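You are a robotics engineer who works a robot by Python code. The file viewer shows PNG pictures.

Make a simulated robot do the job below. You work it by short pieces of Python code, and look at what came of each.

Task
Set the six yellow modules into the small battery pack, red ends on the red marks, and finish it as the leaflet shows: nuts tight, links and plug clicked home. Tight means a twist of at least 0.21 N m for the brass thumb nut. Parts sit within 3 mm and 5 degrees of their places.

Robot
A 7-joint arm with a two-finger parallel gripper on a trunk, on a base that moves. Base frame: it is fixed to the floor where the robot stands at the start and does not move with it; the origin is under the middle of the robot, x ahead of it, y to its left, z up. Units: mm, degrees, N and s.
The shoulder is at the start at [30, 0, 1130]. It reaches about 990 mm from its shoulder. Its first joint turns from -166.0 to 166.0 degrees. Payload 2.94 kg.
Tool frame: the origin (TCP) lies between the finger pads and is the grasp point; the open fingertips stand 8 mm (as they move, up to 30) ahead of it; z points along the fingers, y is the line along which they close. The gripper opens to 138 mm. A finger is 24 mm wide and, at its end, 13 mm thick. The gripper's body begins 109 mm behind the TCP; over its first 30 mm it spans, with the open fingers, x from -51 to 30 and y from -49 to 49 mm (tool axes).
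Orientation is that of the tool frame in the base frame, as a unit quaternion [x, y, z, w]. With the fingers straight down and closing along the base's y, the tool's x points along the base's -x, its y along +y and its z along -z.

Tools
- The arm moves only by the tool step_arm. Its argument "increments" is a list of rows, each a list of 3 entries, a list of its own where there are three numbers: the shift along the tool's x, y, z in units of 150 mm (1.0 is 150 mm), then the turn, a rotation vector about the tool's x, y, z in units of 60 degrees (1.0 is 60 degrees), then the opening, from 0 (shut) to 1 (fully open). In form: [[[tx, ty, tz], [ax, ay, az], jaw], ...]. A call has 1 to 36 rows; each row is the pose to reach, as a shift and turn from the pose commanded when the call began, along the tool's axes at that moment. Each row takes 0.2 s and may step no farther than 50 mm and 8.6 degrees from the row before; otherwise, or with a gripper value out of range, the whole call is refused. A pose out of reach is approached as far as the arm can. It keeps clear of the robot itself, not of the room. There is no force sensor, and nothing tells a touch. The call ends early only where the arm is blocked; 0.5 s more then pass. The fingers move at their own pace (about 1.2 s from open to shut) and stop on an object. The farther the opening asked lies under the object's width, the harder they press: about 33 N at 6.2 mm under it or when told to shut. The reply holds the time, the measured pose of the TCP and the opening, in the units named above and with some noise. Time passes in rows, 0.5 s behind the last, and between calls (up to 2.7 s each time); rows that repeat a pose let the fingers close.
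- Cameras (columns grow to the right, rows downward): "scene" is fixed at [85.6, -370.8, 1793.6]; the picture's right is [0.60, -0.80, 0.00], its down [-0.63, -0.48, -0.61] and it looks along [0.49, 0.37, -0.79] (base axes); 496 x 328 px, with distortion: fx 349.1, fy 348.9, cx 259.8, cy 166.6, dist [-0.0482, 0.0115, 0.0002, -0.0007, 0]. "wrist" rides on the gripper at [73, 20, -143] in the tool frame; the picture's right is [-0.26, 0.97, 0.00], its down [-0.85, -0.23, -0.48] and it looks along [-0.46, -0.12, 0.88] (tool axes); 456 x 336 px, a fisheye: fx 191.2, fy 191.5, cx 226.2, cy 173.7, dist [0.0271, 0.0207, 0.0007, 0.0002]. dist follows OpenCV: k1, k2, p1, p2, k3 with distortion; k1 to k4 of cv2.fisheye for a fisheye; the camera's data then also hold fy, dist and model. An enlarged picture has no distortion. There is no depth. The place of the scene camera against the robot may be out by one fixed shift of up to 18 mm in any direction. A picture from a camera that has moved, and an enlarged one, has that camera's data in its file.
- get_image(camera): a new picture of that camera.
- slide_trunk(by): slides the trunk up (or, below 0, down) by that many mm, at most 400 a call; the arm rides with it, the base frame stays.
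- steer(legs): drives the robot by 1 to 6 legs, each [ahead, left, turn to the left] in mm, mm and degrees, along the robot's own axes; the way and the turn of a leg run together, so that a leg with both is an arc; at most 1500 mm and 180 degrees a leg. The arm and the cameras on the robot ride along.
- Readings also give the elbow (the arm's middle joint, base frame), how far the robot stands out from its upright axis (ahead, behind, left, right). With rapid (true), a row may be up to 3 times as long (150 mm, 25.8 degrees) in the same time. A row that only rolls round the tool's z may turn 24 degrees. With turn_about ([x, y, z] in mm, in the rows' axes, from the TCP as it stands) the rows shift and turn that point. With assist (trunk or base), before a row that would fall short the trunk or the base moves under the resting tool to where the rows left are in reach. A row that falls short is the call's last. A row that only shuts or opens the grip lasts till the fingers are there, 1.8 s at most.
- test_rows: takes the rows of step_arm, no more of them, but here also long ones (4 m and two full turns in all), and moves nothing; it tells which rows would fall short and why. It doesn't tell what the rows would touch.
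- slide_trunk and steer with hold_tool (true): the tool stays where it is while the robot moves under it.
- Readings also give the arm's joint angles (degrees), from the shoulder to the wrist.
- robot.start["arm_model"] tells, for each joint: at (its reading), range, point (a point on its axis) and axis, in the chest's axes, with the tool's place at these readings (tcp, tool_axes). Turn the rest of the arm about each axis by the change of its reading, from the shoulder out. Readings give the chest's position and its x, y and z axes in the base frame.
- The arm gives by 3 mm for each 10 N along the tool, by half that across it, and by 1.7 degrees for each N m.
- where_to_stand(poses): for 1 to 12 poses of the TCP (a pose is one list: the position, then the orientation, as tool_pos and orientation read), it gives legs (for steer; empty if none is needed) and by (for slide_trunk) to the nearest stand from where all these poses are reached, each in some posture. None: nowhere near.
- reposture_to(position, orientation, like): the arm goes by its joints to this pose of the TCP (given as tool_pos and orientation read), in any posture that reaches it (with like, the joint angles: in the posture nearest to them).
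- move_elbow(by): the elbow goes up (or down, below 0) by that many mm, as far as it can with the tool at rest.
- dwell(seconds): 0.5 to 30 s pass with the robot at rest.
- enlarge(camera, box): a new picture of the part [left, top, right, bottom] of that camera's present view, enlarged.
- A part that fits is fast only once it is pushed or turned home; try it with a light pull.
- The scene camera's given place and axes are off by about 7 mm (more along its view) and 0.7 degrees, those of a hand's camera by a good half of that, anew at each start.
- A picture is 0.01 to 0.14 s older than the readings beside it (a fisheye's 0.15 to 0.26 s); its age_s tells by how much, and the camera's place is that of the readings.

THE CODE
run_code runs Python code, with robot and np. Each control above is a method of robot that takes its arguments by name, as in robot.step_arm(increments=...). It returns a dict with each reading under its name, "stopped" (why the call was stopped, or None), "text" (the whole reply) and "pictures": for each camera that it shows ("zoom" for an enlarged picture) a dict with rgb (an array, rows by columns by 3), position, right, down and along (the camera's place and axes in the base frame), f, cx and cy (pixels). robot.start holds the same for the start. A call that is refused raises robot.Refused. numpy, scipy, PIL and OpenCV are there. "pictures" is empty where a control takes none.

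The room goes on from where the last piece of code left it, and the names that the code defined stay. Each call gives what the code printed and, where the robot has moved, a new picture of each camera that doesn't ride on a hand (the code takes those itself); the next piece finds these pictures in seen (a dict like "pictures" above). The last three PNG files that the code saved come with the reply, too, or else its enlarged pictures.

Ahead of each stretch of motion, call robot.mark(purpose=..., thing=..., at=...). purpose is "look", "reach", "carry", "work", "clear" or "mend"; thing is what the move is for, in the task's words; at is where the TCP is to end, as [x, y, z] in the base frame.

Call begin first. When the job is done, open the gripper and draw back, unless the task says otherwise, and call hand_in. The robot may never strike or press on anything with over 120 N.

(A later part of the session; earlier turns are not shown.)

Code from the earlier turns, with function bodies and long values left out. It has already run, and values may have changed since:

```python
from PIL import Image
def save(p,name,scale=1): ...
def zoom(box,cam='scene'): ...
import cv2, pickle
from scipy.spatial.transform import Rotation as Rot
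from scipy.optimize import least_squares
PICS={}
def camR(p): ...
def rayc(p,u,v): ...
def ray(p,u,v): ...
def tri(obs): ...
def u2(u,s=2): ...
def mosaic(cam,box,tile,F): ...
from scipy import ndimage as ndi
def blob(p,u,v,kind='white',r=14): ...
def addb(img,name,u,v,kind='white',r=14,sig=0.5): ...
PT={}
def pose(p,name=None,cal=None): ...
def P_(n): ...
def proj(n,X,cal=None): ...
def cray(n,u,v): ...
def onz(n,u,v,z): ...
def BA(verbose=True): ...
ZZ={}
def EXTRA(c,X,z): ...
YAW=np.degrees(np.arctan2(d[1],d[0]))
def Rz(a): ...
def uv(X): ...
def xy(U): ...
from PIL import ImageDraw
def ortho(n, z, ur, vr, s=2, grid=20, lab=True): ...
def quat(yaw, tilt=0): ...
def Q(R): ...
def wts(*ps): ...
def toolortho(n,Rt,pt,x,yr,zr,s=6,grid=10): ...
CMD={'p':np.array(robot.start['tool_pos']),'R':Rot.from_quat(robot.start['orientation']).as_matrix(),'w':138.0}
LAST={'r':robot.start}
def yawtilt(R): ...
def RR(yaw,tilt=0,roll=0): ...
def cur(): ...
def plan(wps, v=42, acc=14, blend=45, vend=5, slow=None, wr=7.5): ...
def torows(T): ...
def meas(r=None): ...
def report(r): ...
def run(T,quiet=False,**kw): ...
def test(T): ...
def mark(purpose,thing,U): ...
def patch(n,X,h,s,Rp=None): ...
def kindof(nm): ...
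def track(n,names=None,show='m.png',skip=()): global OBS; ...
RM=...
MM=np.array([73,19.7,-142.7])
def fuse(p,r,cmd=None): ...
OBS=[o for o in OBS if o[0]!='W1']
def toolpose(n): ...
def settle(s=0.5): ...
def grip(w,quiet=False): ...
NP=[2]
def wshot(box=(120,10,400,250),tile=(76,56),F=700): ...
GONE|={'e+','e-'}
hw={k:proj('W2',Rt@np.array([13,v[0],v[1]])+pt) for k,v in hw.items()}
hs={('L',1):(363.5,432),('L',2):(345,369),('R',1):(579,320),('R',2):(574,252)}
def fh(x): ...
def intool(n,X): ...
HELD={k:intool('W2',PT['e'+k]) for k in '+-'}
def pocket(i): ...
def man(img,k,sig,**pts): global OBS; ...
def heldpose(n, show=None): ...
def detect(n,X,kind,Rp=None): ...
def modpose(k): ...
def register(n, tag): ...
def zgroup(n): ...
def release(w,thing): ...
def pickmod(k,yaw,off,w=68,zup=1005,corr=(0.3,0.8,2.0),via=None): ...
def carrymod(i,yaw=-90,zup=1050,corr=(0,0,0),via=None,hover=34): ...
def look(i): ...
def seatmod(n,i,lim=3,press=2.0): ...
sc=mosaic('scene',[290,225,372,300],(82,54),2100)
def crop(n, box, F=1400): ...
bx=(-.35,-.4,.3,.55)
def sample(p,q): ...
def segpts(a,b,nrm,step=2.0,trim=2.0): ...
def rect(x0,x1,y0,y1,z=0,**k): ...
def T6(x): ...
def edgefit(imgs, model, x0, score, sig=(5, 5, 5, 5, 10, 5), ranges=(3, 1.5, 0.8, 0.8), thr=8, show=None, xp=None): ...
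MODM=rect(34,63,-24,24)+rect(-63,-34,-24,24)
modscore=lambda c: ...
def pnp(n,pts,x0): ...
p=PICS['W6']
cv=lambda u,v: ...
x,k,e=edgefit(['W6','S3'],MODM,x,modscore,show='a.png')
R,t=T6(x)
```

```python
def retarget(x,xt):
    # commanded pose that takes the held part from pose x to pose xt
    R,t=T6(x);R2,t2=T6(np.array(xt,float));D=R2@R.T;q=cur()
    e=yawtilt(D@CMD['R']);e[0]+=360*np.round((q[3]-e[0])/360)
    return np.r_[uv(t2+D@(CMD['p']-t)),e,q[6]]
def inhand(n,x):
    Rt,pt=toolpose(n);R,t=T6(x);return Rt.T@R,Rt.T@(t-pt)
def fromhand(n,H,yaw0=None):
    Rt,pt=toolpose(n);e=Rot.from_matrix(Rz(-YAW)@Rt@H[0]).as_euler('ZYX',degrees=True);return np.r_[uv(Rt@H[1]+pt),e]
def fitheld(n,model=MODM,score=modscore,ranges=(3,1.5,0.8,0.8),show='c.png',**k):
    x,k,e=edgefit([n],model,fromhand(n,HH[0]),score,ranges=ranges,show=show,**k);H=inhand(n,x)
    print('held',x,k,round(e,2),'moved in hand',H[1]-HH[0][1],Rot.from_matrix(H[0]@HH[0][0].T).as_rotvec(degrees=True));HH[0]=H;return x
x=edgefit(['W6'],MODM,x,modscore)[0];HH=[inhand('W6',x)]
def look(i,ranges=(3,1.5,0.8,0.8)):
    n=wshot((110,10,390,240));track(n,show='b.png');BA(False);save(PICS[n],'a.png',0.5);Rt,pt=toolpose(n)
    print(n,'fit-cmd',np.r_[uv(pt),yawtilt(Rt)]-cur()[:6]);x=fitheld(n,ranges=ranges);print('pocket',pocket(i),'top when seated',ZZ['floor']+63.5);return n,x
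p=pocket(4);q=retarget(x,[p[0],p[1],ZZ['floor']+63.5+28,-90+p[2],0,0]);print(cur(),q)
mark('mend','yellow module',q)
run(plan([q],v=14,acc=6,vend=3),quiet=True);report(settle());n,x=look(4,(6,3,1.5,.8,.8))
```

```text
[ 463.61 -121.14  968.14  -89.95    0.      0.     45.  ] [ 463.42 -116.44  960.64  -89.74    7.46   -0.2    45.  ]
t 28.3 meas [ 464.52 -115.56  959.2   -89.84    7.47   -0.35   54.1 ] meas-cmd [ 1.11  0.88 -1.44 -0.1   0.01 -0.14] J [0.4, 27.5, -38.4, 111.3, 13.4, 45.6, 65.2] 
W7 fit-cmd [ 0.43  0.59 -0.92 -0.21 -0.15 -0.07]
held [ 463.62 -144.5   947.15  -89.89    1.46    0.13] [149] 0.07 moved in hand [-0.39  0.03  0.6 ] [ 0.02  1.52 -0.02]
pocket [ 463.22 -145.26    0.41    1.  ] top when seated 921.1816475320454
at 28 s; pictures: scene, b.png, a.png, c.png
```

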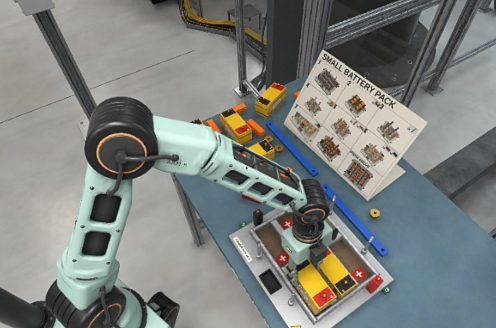

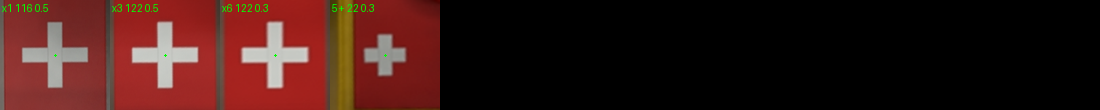

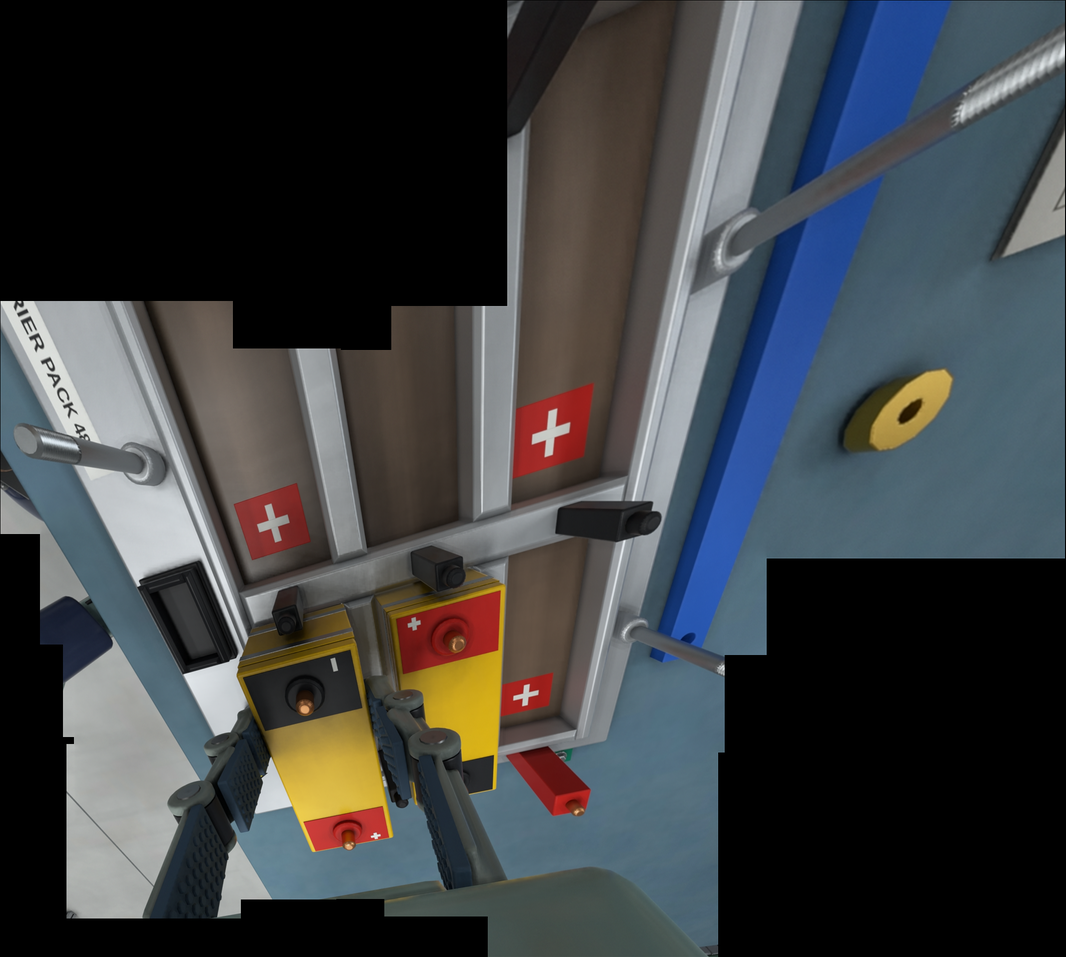

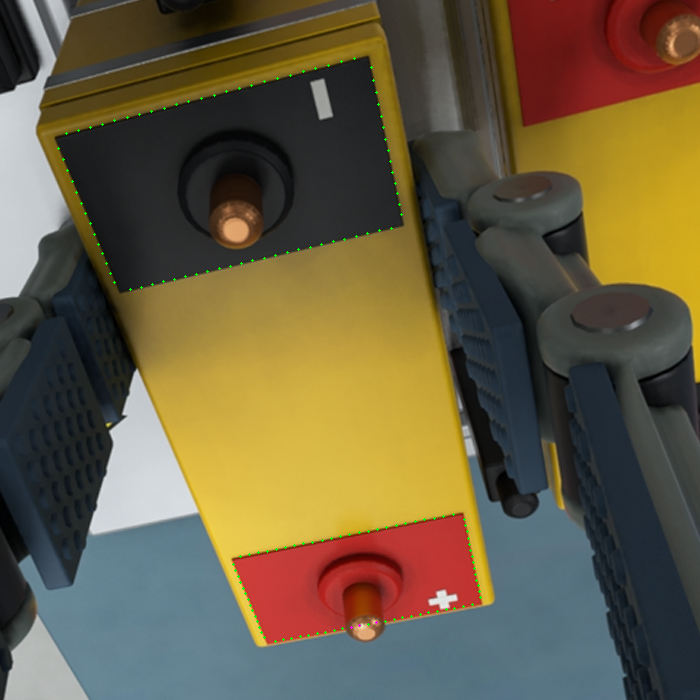

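```python
def seat(x,i,yaw,press=2.0,pre=0,dz1=4):
    p=pocket(i);zt=ZZ['floor']+63.5
    q1=retarget(x,[p[0],p[1],x[2]-dz1,yaw+p[2],pre,0]);q2=retarget(x,[p[0],p[1],zt-press,yaw+p[2],pre,0]);print(cur(),q1,q2)
    run(plan([q1,q2],v=12,acc=6,blend=4,vend=3),quiet=True);report(settle());return look(i,(4,2,.8,.8))
mark('carry','yellow module',[463,-116,932])
n,x=seat(x,4,-90,pre=-0.6)
save(zoom([275,235,357,320]),'b.png',2)
```

```text
[ 463.42 -116.44  960.64  -89.74    7.46   -0.2    45.  ] [ 462.89 -116.72  955.62  -89.42    9.53   -0.34   45.  ] [ 462.89 -116.72  931.65  -89.42    9.53   -0.34   45.  ]
t 29.7 meas [ 463.45 -117.01  932.6   -89.37    9.73   -0.16   54.1 ] meas-cmd [ 0.56 -0.29  0.95  0.05  0.2   0.18] J [-0.6, 30.4, -38.0, 113.0, 13.2, 40.8, 66.4] 
W8 fit-cmd [-0.11  0.69  1.84 -0.06  0.17  0.05]
held [ 462.86 -145.14  923.78  -89.45    0.13    0.06] [149] 0.11 moved in hand [-0.23  0.07 -1.63] [0.05 1.06 0.  ]
pocket [ 463.33 -145.47    0.41    1.  ] top when seated 923.3097940483304
at 30 s; pictures: scene, a.png, c.png, b.png
```

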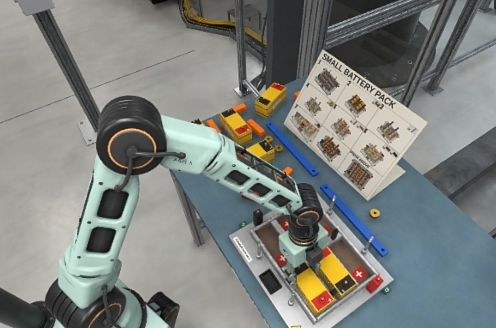

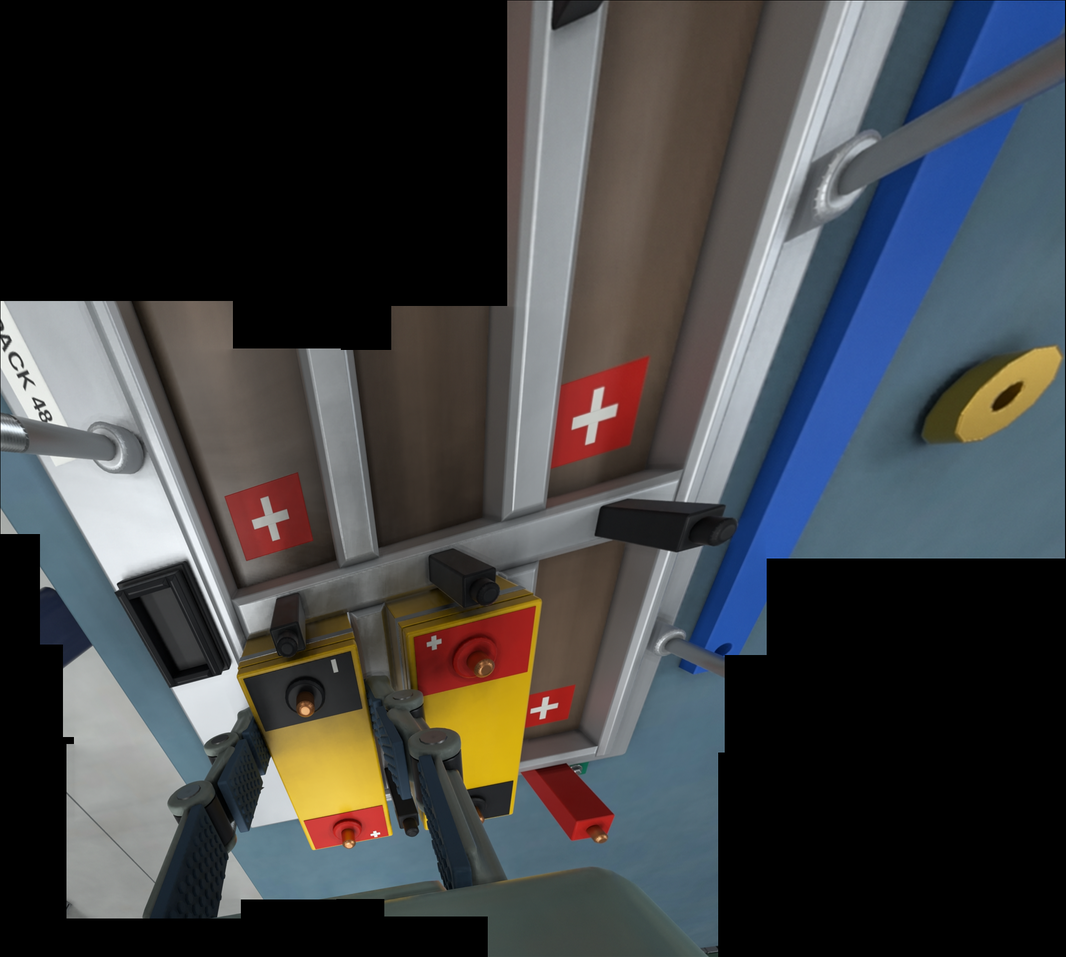

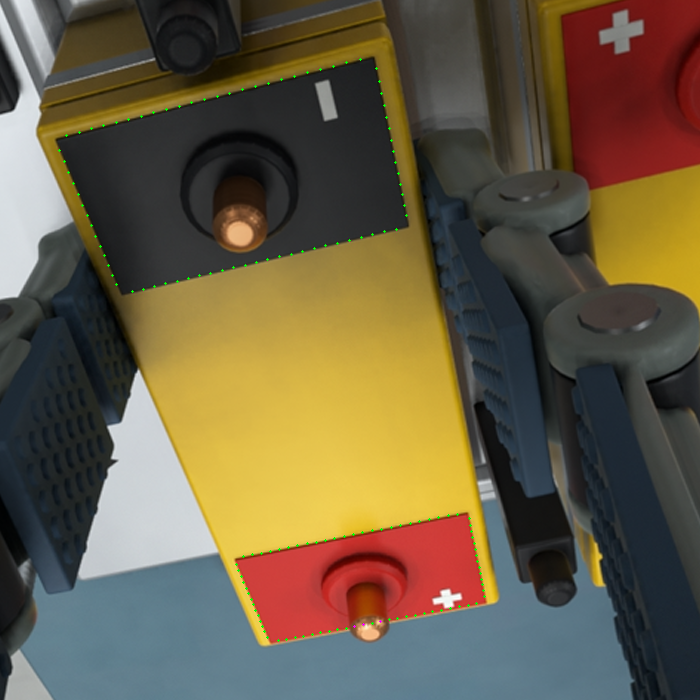

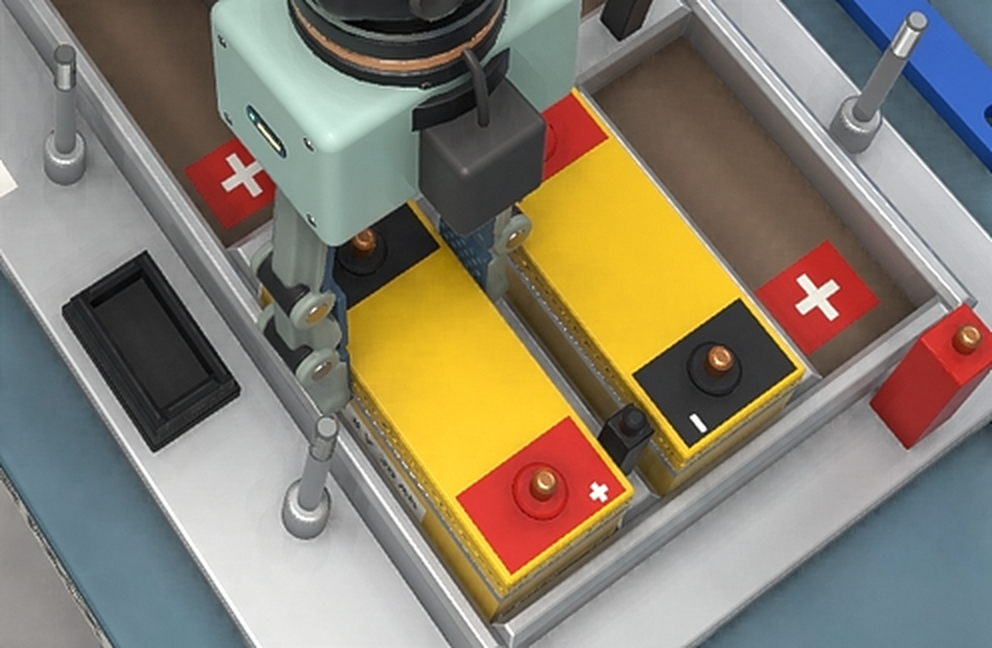

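```python
HUBT={('L',1):(-40.6,-7.5),('R',1):(40.6,-7.5),('L',2):(-41.8,-46.5),('R',2):(41.8,-46.5)}
def EXTRA(c,X,z):
    R,t=pose(PICS['W2'],'W2',c);R0=R@Rot.from_rotvec(np.radians(c['w'][3:])).as_matrix().T;Rt=R0@RM.T;pt=t-R0@c['w'][:3]-Rt@MM
    r=[]
    for k,(y,zz) in HUBT.items():
        r.append((proj('W2',Rt@np.array([12.75,y,zz])+pt,c)-hw[k])/4);r.append((proj('S1',Rt@np.array([-12.75,y,zz])+pt,c)-u2(np.array(hs[k])))/1.2)
    return r
def register(n,x,tag):
    R,t=T6(x)
    for k,s in(('+',58.6),('-',-58.6)): PT[tag+k]=R@np.array([s,16,0])+t
    track(n,[tag+'+',tag+'-'],show=None)
register('W8',x,'4');track('W6',['5+'],show=None)
man('W6',.5,3,pA=(289,611),pB=(442,567),pC=(624,517),nut4=(860,439),stud1=(68,437),stud3=(969,87),redpost=(586,816),pD=(541,36))
BA()
release(61,'yellow module')
c=cur();run(plan([[c[0],c[1]+8,1030,-90,0,0,61]]),quiet=True);report(settle())
before=meas()-cur()
mark('reach','yellow module',[545,-30,1030])
r=robot.steer(legs=[[183.3,202.6,-20]]);LAST['r']=r;print(r['text'])
r=settle();m=meas();print(m,before)
def resync(before):
    m=meas();q=cur();q[:4]=m[:4]-before[:4];CMD.update(p=xy(q[:3]),R=RR(*q[3:6]),e=q[3:6].copy());print('cmd',q)
resync(before);print(r['text'])
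```

```text
cost 79.68704923803222 dof 185
scene [-5.36  2.21 -3.76 -0.71  0.02 -0.15] [1.29 1.22 1.15 0.06 0.08 0.06]
wrist [ 0.14  4.63  0.07 -0.09 -0.02 -0.49] [0.3  0.36 0.48 0.07 0.07 0.08]
  W1b [ 0.61  0.42  0.38 -0.   -0.05 -0.12]
  W2 [ 0.6   0.06  0.25 -0.03 -0.01  0.02]
  W3 [-0.36 -0.07  0.13 -0.02  0.05  0.04]
  W4 [-0.34 -0.87 -0.26 -0.02  0.01  0.04]
  W5 [ 0.32  0.18 -0.13  0.02 -0.02  0.02]
  W6 [ 0.26  0.18 -0.4  -0.02 -0.03 -0.06]
  W7 [-0.18 -0.15 -0.06 -0.01  0.07  0.06]
  W8 [-0.04  0.92  0.35  0.07 -0.02 -0.01]
{'bartop': (np.float64(859.3), np.float64(0.7)), 'bolt': (np.float64(856.8), np.float64(1.0)), 'floor': (np.float64(859.6), np.float64(0.6)), 'modtop': (np.float64(912.2), np.float64(0.6)), 'nuttop': (np.float64(863.6), np.float64(1.0)), 'packtop': (np.float64(924.4), np.float64(0.6)), 'post': (np.float64(933.2), np.float64(0.9)), 'studtop': (np.float64(956.5), np.float64(0.8)), 'tip': (np.float64(923.9), np.float64(0.7))}
  outlier W6 pC [-9.09  1.28]
t 32.3 meas [ 462.53 -108.3  1029.3   -89.9     0.03   -0.16   60.5 ] meas-cmd [-0.36  0.42 -0.7   0.1   0.03 -0.16] J [3.8, 20.8, -38.0, 105.8, 14.8, 58.5, 61.8] 
t: 34.7
tool_pos: [504.1, -210.5, 1030.1]
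orientation: [0.904, 0.428, -0.001, -0.001]
grip_width: 60.5
joint angles: [3.8, 20.8, -38.0, 105.8, 14.8, 58.5, 61.8]
elbow: [375.6, 78.1, 1457.2]
trunk travel left (down, up): [-350.0, 104.0]
robot x, y, heading: [214.8, 166.1, -19.5]
stands out: [464.0, 283.0, 283.0, 313.0]
chest position: [215.8, 165.5, 1129.5]
chest axes: [[0.9423, -0.3348, 0.0005], [0.3348, 0.9423, 0.0004], [-0.0006, -0.0002, 1.0]]
[ 545.99  -26.53 1029.4  -109.44    0.05   -0.15   60.5 ] [-0.36  0.42 -0.7   0.1   0.03 -0.16 -0.5 ]
cmd [ 546.35  -26.95 1030.1  -109.54    0.      0.     61.  ]
t: 35.2
tool_pos: [504.4, -210.7, 1029.4]
orientation: [0.904, 0.428, -0.001, -0.001]
grip_width: 60.5
joint angles: [3.8, 20.7, -38.0, 105.8, 14.8, 58.5, 61.8]
elbow: [375.5, 78.8, 1457.9]
trunk travel left (down, up): [-350.0, 104.0]
robot x, y, heading: [215.0, 166.3, -19.5]
stands out: [464.0, 283.0, 283.0, 313.0]
chest position: [216.2, 167.3, 1130.0]
chest axes: [[0.9423, -0.3349, 0.0], [0.3349, 0.9423, 0.0], [0.0, 0.0, 1.0]]
at 35 s; pictures: scene
```

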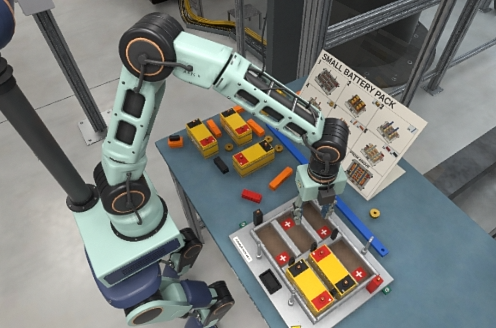

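```python
def sshot(box,name=None):
    n=name or 'S%d'%(100+NP[0]);NP[0]+=1
    if box[2]-box[0]<=83 and box[3]-box[1]<=55: p=zoom(list(box));p['cam']='scene'
    else: p=mosaic('scene',list(box),(82,54),2100)
    PICS[n]=p;return n
s=sshot((270,225,375,315));track(s,['4+','4-','5+','5-'],show='c.png')
n=wshot((110,10,390,240));track(n,show='b.png');BA();save(PICS[n],'a.png',0.5);Rt,pt=toolpose(n)
print(n,'fit-cmd',np.r_[uv(pt),yawtilt(Rt)]-cur()[:6],'fit-meas',np.r_[uv(pt),yawtilt(Rt)]-meas()[:6])
for k in '45BCDF': print(k,modpose(k))
print(pocket(4),pocket(5))
```

```text
cost 84.79141790596809 dof 209
scene [-5.43  2.09 -3.52 -0.72  0.01 -0.15] [1.17 1.16 1.12 0.06 0.07 0.06]
wrist [ 0.15  4.68  0.09 -0.06 -0.01 -0.51] [0.29 0.36 0.48 0.06 0.07 0.07]
  W1b [ 0.64  0.48  0.32 -0.01 -0.04 -0.13]
  W2 [ 0.61  0.14  0.19 -0.03 -0.    0.01]
  W3 [-0.31 -0.    0.09 -0.02  0.05  0.03]
  W4 [-0.32 -0.76 -0.32 -0.02  0.    0.02]
  W5 [ 0.26  0.23 -0.18  0.02 -0.02  0.02]
  W6 [ 0.29  0.26 -0.44 -0.02 -0.03 -0.07]
  W7 [-0.15 -0.04 -0.09 -0.01  0.07  0.05]
  W8 [ 0.    1.05  0.35  0.07 -0.01 -0.01]
{'bartop': (np.float64(859.1), np.float64(0.7)), 'bolt': (np.float64(856.7), np.float64(1.0)), 'floor': (np.float64(859.5), np.float64(0.6)), 'modtop': (np.float64(912.1), np.float64(0.6)), 'nuttop': (np.float64(863.6), np.float64(1.0)), 'packtop': (np.float64(924.3), np.float64(0.6)), 'post': (np.float64(933.2), np.float64(0.9)), 'studtop': (np.float64(956.4), np.float64(0.8)), 'tip': (np.float64(923.9), np.float64(0.7))}
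  outlier W6 pC [-9.08  1.3 ]
W10 fit-cmd [-0.19 -0.18 -0.11  0.13 -0.07 -0.05] fit-meas [ 0.17 -0.6   0.59  0.03 -0.12  0.1 ]
4 (array([ 462.76, -146.59,  924.26]), np.float64(-89.49192605646384))
5 (array([ 536.73, -147.08,  924.27]), np.float64(90.32924072557559))
B (array([471.15, 472.11, 912.12]), np.float64(-89.01926062922632))
C (array([597.88, 453.29, 912.1 ]), np.float64(-89.61901778967619))
D (array([575.74, 298.04, 912.09]), np.float64(-178.54374959958218))
F (array([782.79, 504.35, 912.11]), np.float64(21.963800270293092))
[ 463.16 -146.99    0.33    1.  ] [ 537.18 -146.56    0.33    1.  ]
at 35 s; pictures: c.png, b.png, a.png
```

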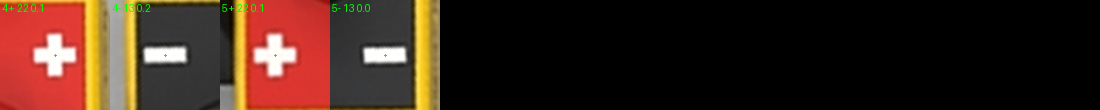

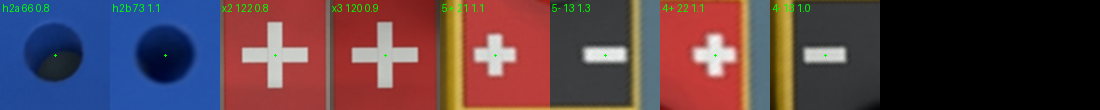

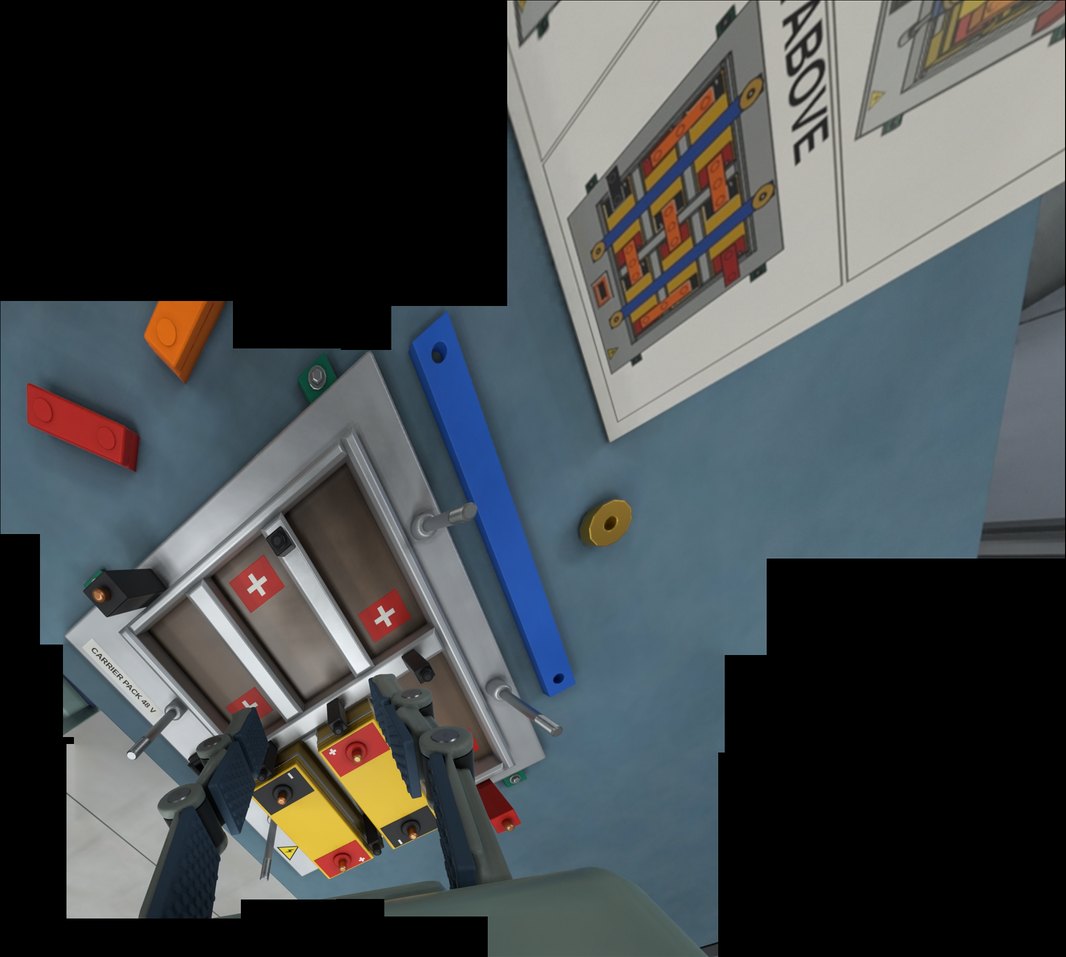

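```python
OBS=[o for o in OBS if (o[0],o[1]) not in[('W10','h2a'),('W6','pC')]]
def fitcmd(n):
    Rt,pt=toolpose(n);d=np.r_[uv(pt),yawtilt(Rt)]-PICS[n]['cmd'][:6];d[3]=(d[3]+180)%360-180;return d
def pickmod(k,yaw,off,tilt,w=72,zup=1010,corr=(0.3,0.3,1.0),via=None,dz=7):
    c,a=modpose(k);yaw=yaw+((a-yaw+90)%180-90)
    g=c[:2]-off*np.array([np.cos(np.radians(yaw)),np.sin(np.radians(yaw))])+corr[:2]
    tgt=np.array([g[0],g[1],c[2]+dz+corr[2],yaw,tilt,0,w]);q=cur()
    T=plan(([np.r_[q[:2],zup,q[3:]]] if q[2]<zup-5 else [])+(via or [])+[np.r_[tgt[:2],zup,tgt[3:]],tgt],slow=(25,14));test(T)
    mark('reach','yellow module',tgt);run(T,quiet=True);grip(45)
    n=wshot((110,10,390,240));GONE.update({k+'+',k+'-'});track(n,show='b.png');BA(False)
    c,a=modpose(k);x,kk,e=edgefit([n],MODM,np.r_[c,a,0,0],modscore,show='c.png');HH[0]=inhand(n,x)
    print(n,'fit-cmd',fitcmd(n),'module',x,kk,e,'was',c,a,'in hand',HH[0][1]);save(PICS[n],'a.png',0.5)
    return n
n=pickmod('B',-90,14.5,28)
```

```text
18 every row is in reach
t 40.0 meas [469.72 485.88 920.2  -88.67  27.75   0.14  54.  ] meas-cmd [-1.48 -1.03  0.08  0.35 -0.25  0.14] J [-60.2, 34.5, -9.8, 106.2, -13.5, 62.1, 148.8] 
W11 fit-cmd [-1.26 -0.84 -0.88  0.28 -0.3   0.08] module [470.17 471.96 912.02 -88.86   0.13   0.04] [125] 0.11996679591047008 was [471.   472.04 912.47] -88.99436080510439 in hand [-9.14 -0.1  12.95]
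at 40 s; pictures: scene, b.png, c.png, a.png
```

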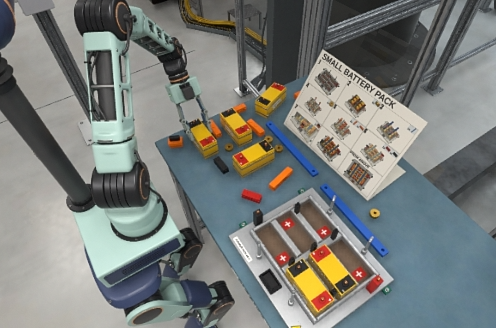

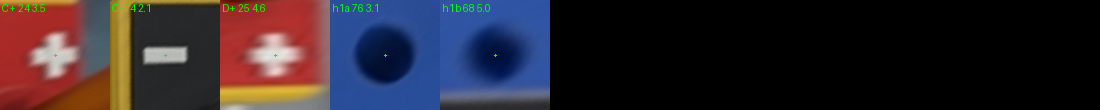

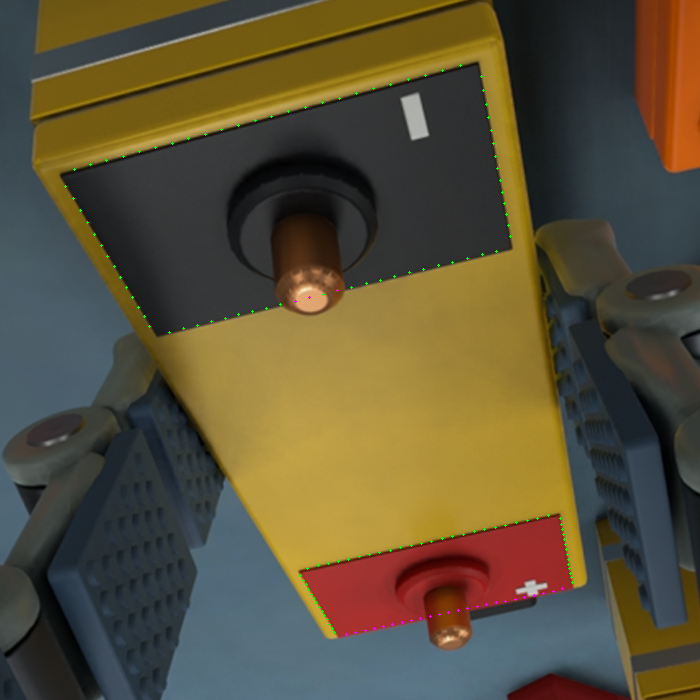

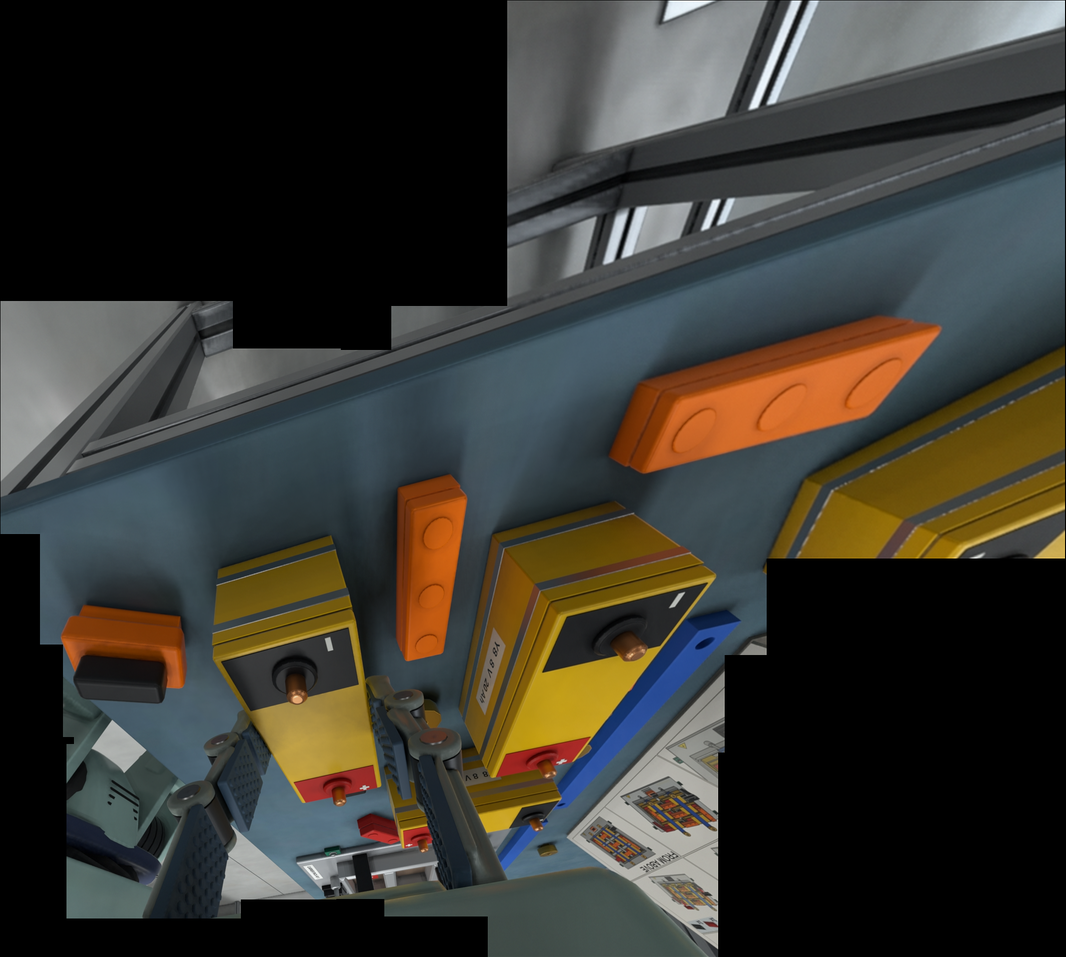

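```python
def cmdfor(H,xt,w,yaw0,corr=(0,0,0)):
    R2,t2=T6(np.array(xt,float));Rt=R2@H[0].T;e=yawtilt(Rt);e[0]+=360*np.round((yaw0-e[0])/360)
    return np.r_[uv(t2-Rt@H[1])+corr,e,w]
def ZS(): return ZZ['packtop']-0.6
def carrymod(i,yaw=-90,zup=1050,corr=(0,0,1),via=None,hover=32,tiltvia=None):
    p=pocket(i);tgt=cmdfor(HH[0],[p[0],p[1],ZS()+hover,(90 if i in(2,5) else -90)+p[2],0,0],45,yaw,corr);c=cur();print(tgt)
    assert abs(tgt[3]-yaw)<6
    T=plan([np.r_[c[:2],zup,c[3:]]]+(via or [])+[np.r_[tgt[:2],zup,tgt[3:]],tgt],slow=(30,16));test(T)
    mark('carry','yellow module',tgt[:3]-[0,0,hover]);run(T,quiet=True);report(settle())
    return look(i,(6,3,1.5,.8,.8))
def look(i,ranges=(3,1.5,0.8,0.8)):
    n=wshot((110,10,390,240));track(n,show='b.png');BA(False);save(PICS[n],'a.png',0.5)
    print(n,'fit-cmd',fitcmd(n));x=fitheld(n,ranges=ranges);print('pocket',pocket(i),'top when seated',ZS());return n,x
def seat(x,i,press=1.5,pre=0,dz1=4):
    p=pocket(i);yaw=90 if i in(2,5) else -90
    q1=retarget(x,[p[0],p[1],x[2]-dz1,yaw+p[2],pre,0]);q2=retarget(x,[p[0],p[1],ZS()-press,yaw+p[2],pre,0]);print('shift',q1-cur())
    assert np.abs(q1-cur())[[0,1,3,4,5]].max()<4
    run(plan([q1,q2],v=12,acc=6,blend=4,vend=3),quiet=True);report(settle());return look(i,(4,2,.8,.8))
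n,x=carrymod(6)
```

```text
[ 611.07 -131.83  964.1   -89.51   27.83    0.04   45.  ]
23 every row is in reach
t 46.0 meas [ 611.23 -131.61  962.4   -89.23   27.56   -0.01   54.  ] meas-cmd [ 0.16  0.22 -1.7   0.29 -0.27 -0.05] J [5.1, 34.7, -31.3, 102.4, -11.8, 33.2, 69.2] 
W12 fit-cmd [-0.63  0.57 -1.87  0.23 -0.25 -0.08]
held [ 610.61 -145.25  955.01  -89.46    0.29   -0.08] [125] 0.13 moved in hand [ 0.08  0.09 -0.07] [ 0.01  0.03 -0.  ]
pocket [ 611.32 -146.01    0.36    1.  ] top when seated 923.9782162227061
at 46 s; pictures: scene, b.png, a.png, c.png
```

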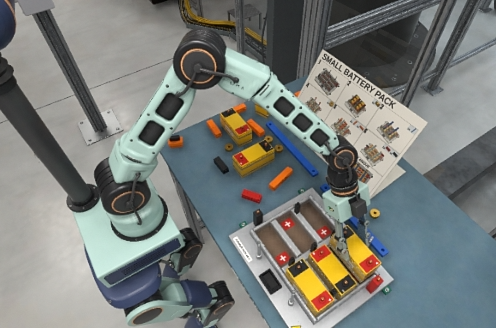

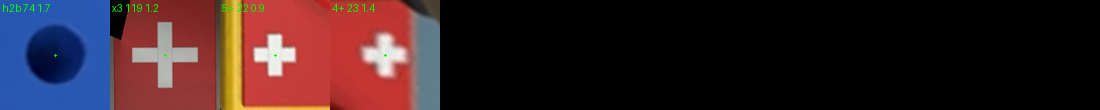

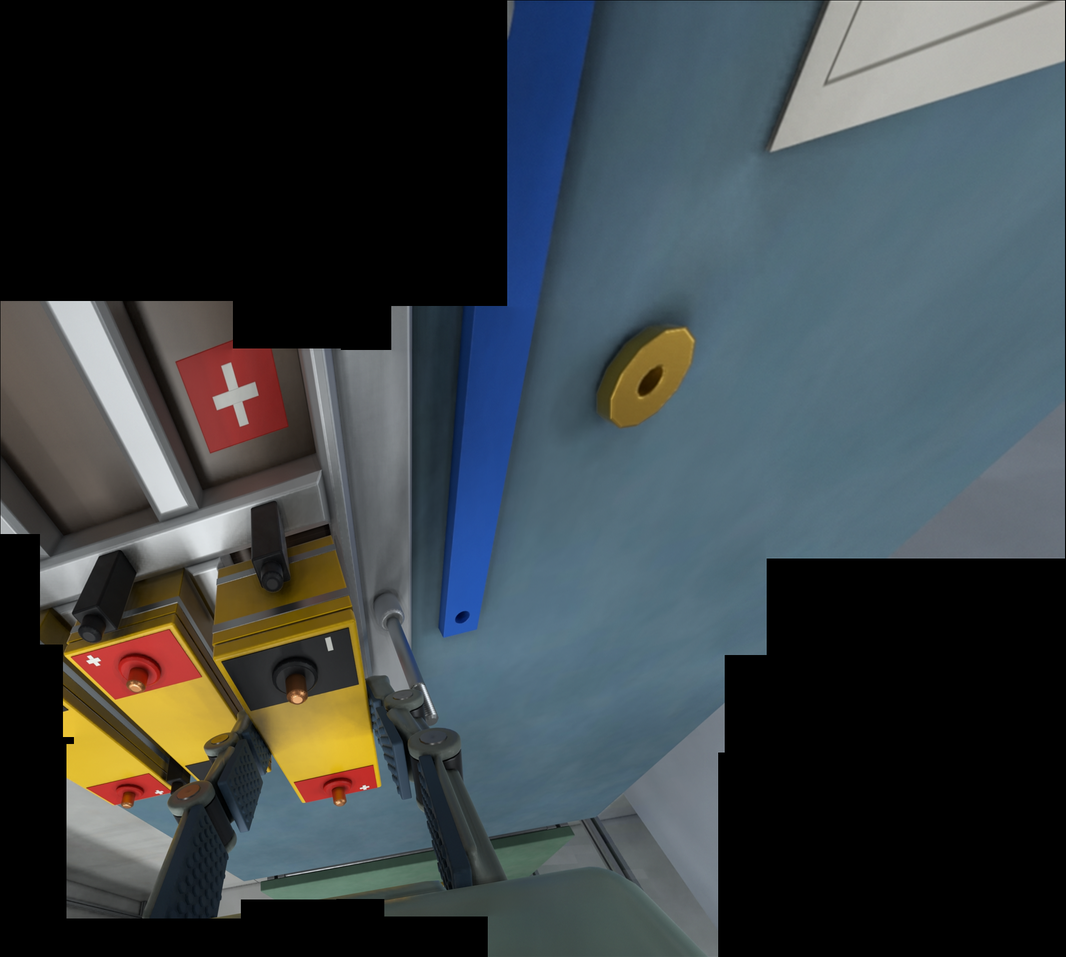

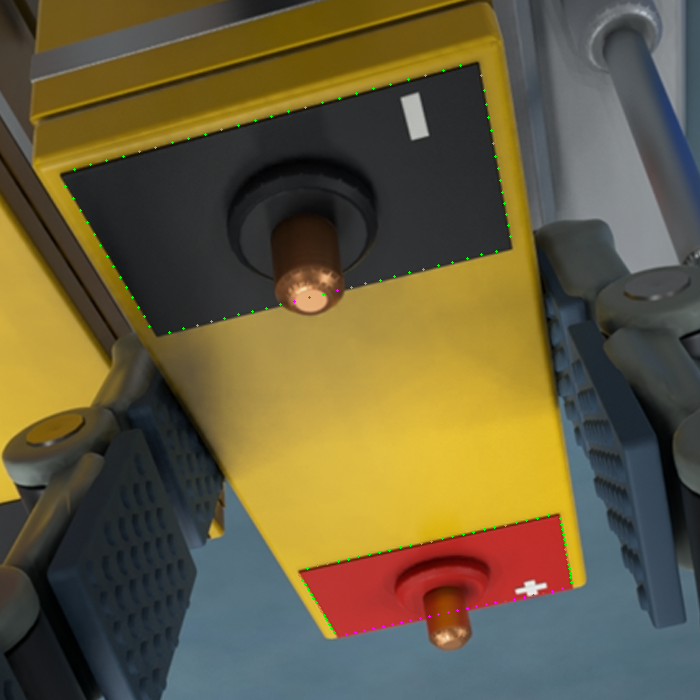

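```python
n,x=seat(x,6)
```

```text
shift [ 0.74 -0.71 -4.07 -0.22  0.29  0.09  0.  ]
t 47.6 meas [ 612.05 -128.87  943.3   -89.43   28.6     0.31   54.  ] meas-cmd [ 0.24  3.67 11.79  0.31  0.49  0.18] J [3.9, 37.4, -32.0, 103.1, -11.9, 30.2, 71.3] 
W13 fit-cmd [-0.26  4.2  12.07  0.18  0.51  0.16]
held [ 611.79 -140.27  936.6   -89.56   -6.11   -0.12] [125] 0.14 moved in hand [ 1.93  0.09 -1.04] [ 0.29 -5.34 -0.19]
pocket [ 611.4  -146.11    0.36    1.  ] top when seated 924.0505249759872
at 48 s; pictures: scene, b.png, a.png, c.png
```

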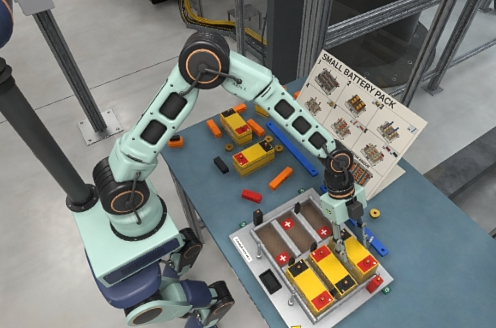

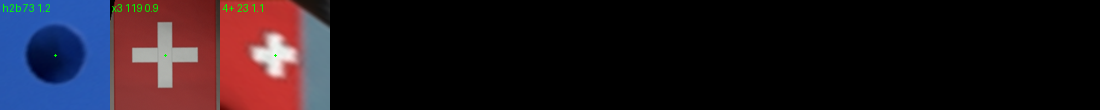

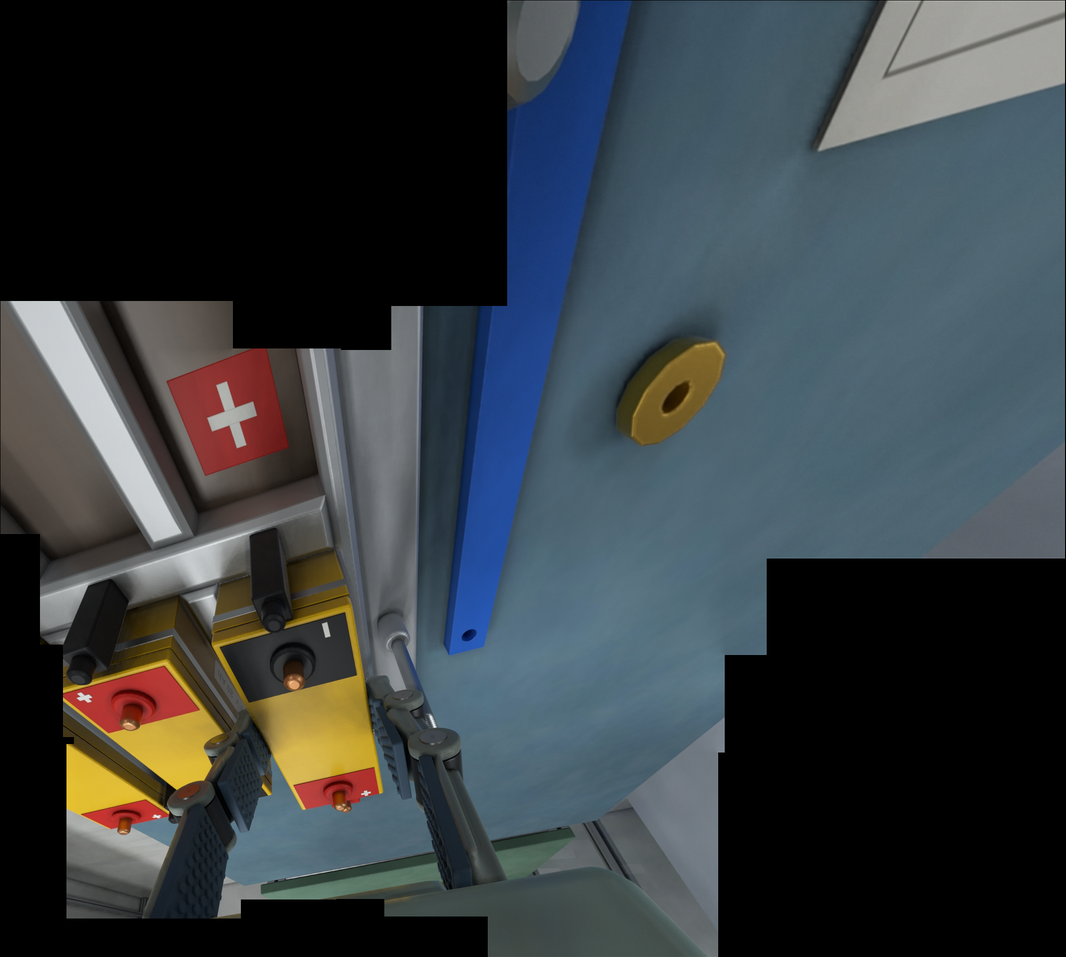

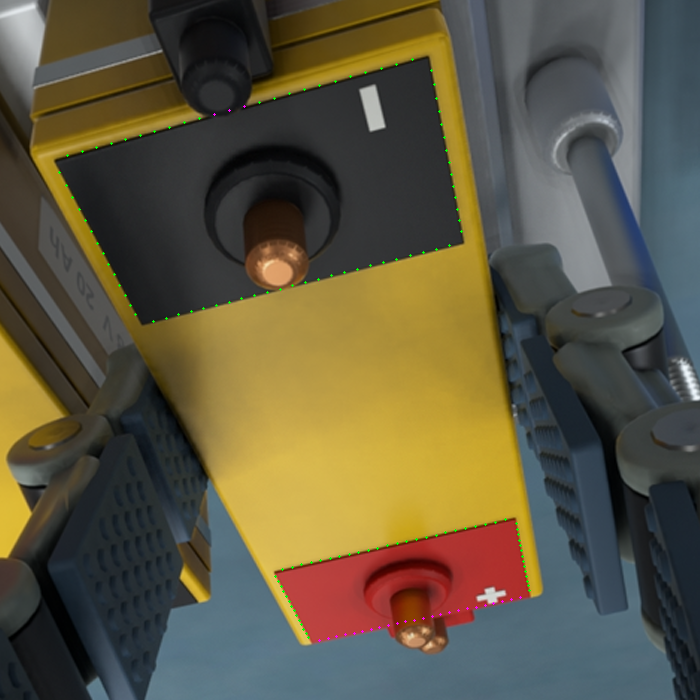

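```python
p=pocket(6)
q=cur();m=np.r_[uv(toolpose(n)[1]),yawtilt(toolpose(n)[0])]
q1=q.copy();q1[:3]=m[:3]+[0,0,8]
q2=cmdfor(HH[0],[p[0],p[1]+0.3,ZS()+27,-90+p[2],0,0],45,-90,(0.5,-0.4,1.8));q2[3]-=0.2;q2[4]+=0.25;print(q,q1,q2)
mark('mend','yellow module',q2)
run(plan([q1,q2],v=12,acc=6,blend=4,vend=3),quiet=True);report(settle());n,x=look(6,(4,2,.8,.8))
def rimviews(ur,vr,z,imgs,s=12): return np.hstack([ortho(i,z,ur,vr,s,5) for i in imgs])
zr=ZZ['floor']+23
save(np.vstack([rimviews((555,590),(-90,-50),zr,['S0','W3','W6','W10']),rimviews((555,590),(55,95),zr,['S0','W1b','W6','W10'])]),'b.png')
```

```text
[ 611.81 -132.54  931.51  -89.74   28.11    0.13   45.  ] [ 611.55 -128.33  951.58  -89.74   28.11    0.13   45.  ] [ 611.66 -135.08  961.06  -89.89   22.77    0.42   45.  ]
t 49.3 meas [ 612.52 -135.18  960.4   -89.32   22.89    0.15   54.  ] meas-cmd [ 0.86 -0.1  -0.66  0.56  0.12 -0.27] J [11.3, 34.5, -26.6, 99.2, -7.2, 36.7, 62.9] 
W14 fit-cmd [ 0.21 -0.16 -0.15  0.43  0.06 -0.31]
held [ 612.1  -146.35  952.82  -89.55   -0.35   -0.29] [128] 0.14 moved in hand [ 0.03  0.02 -0.08] [ 0.   -0.05  0.02]
pocket [ 611.42 -146.2     0.35    1.  ] top when seated 924.043109285637
at 49 s; pictures: scene, a.png, c.png, b.png
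```

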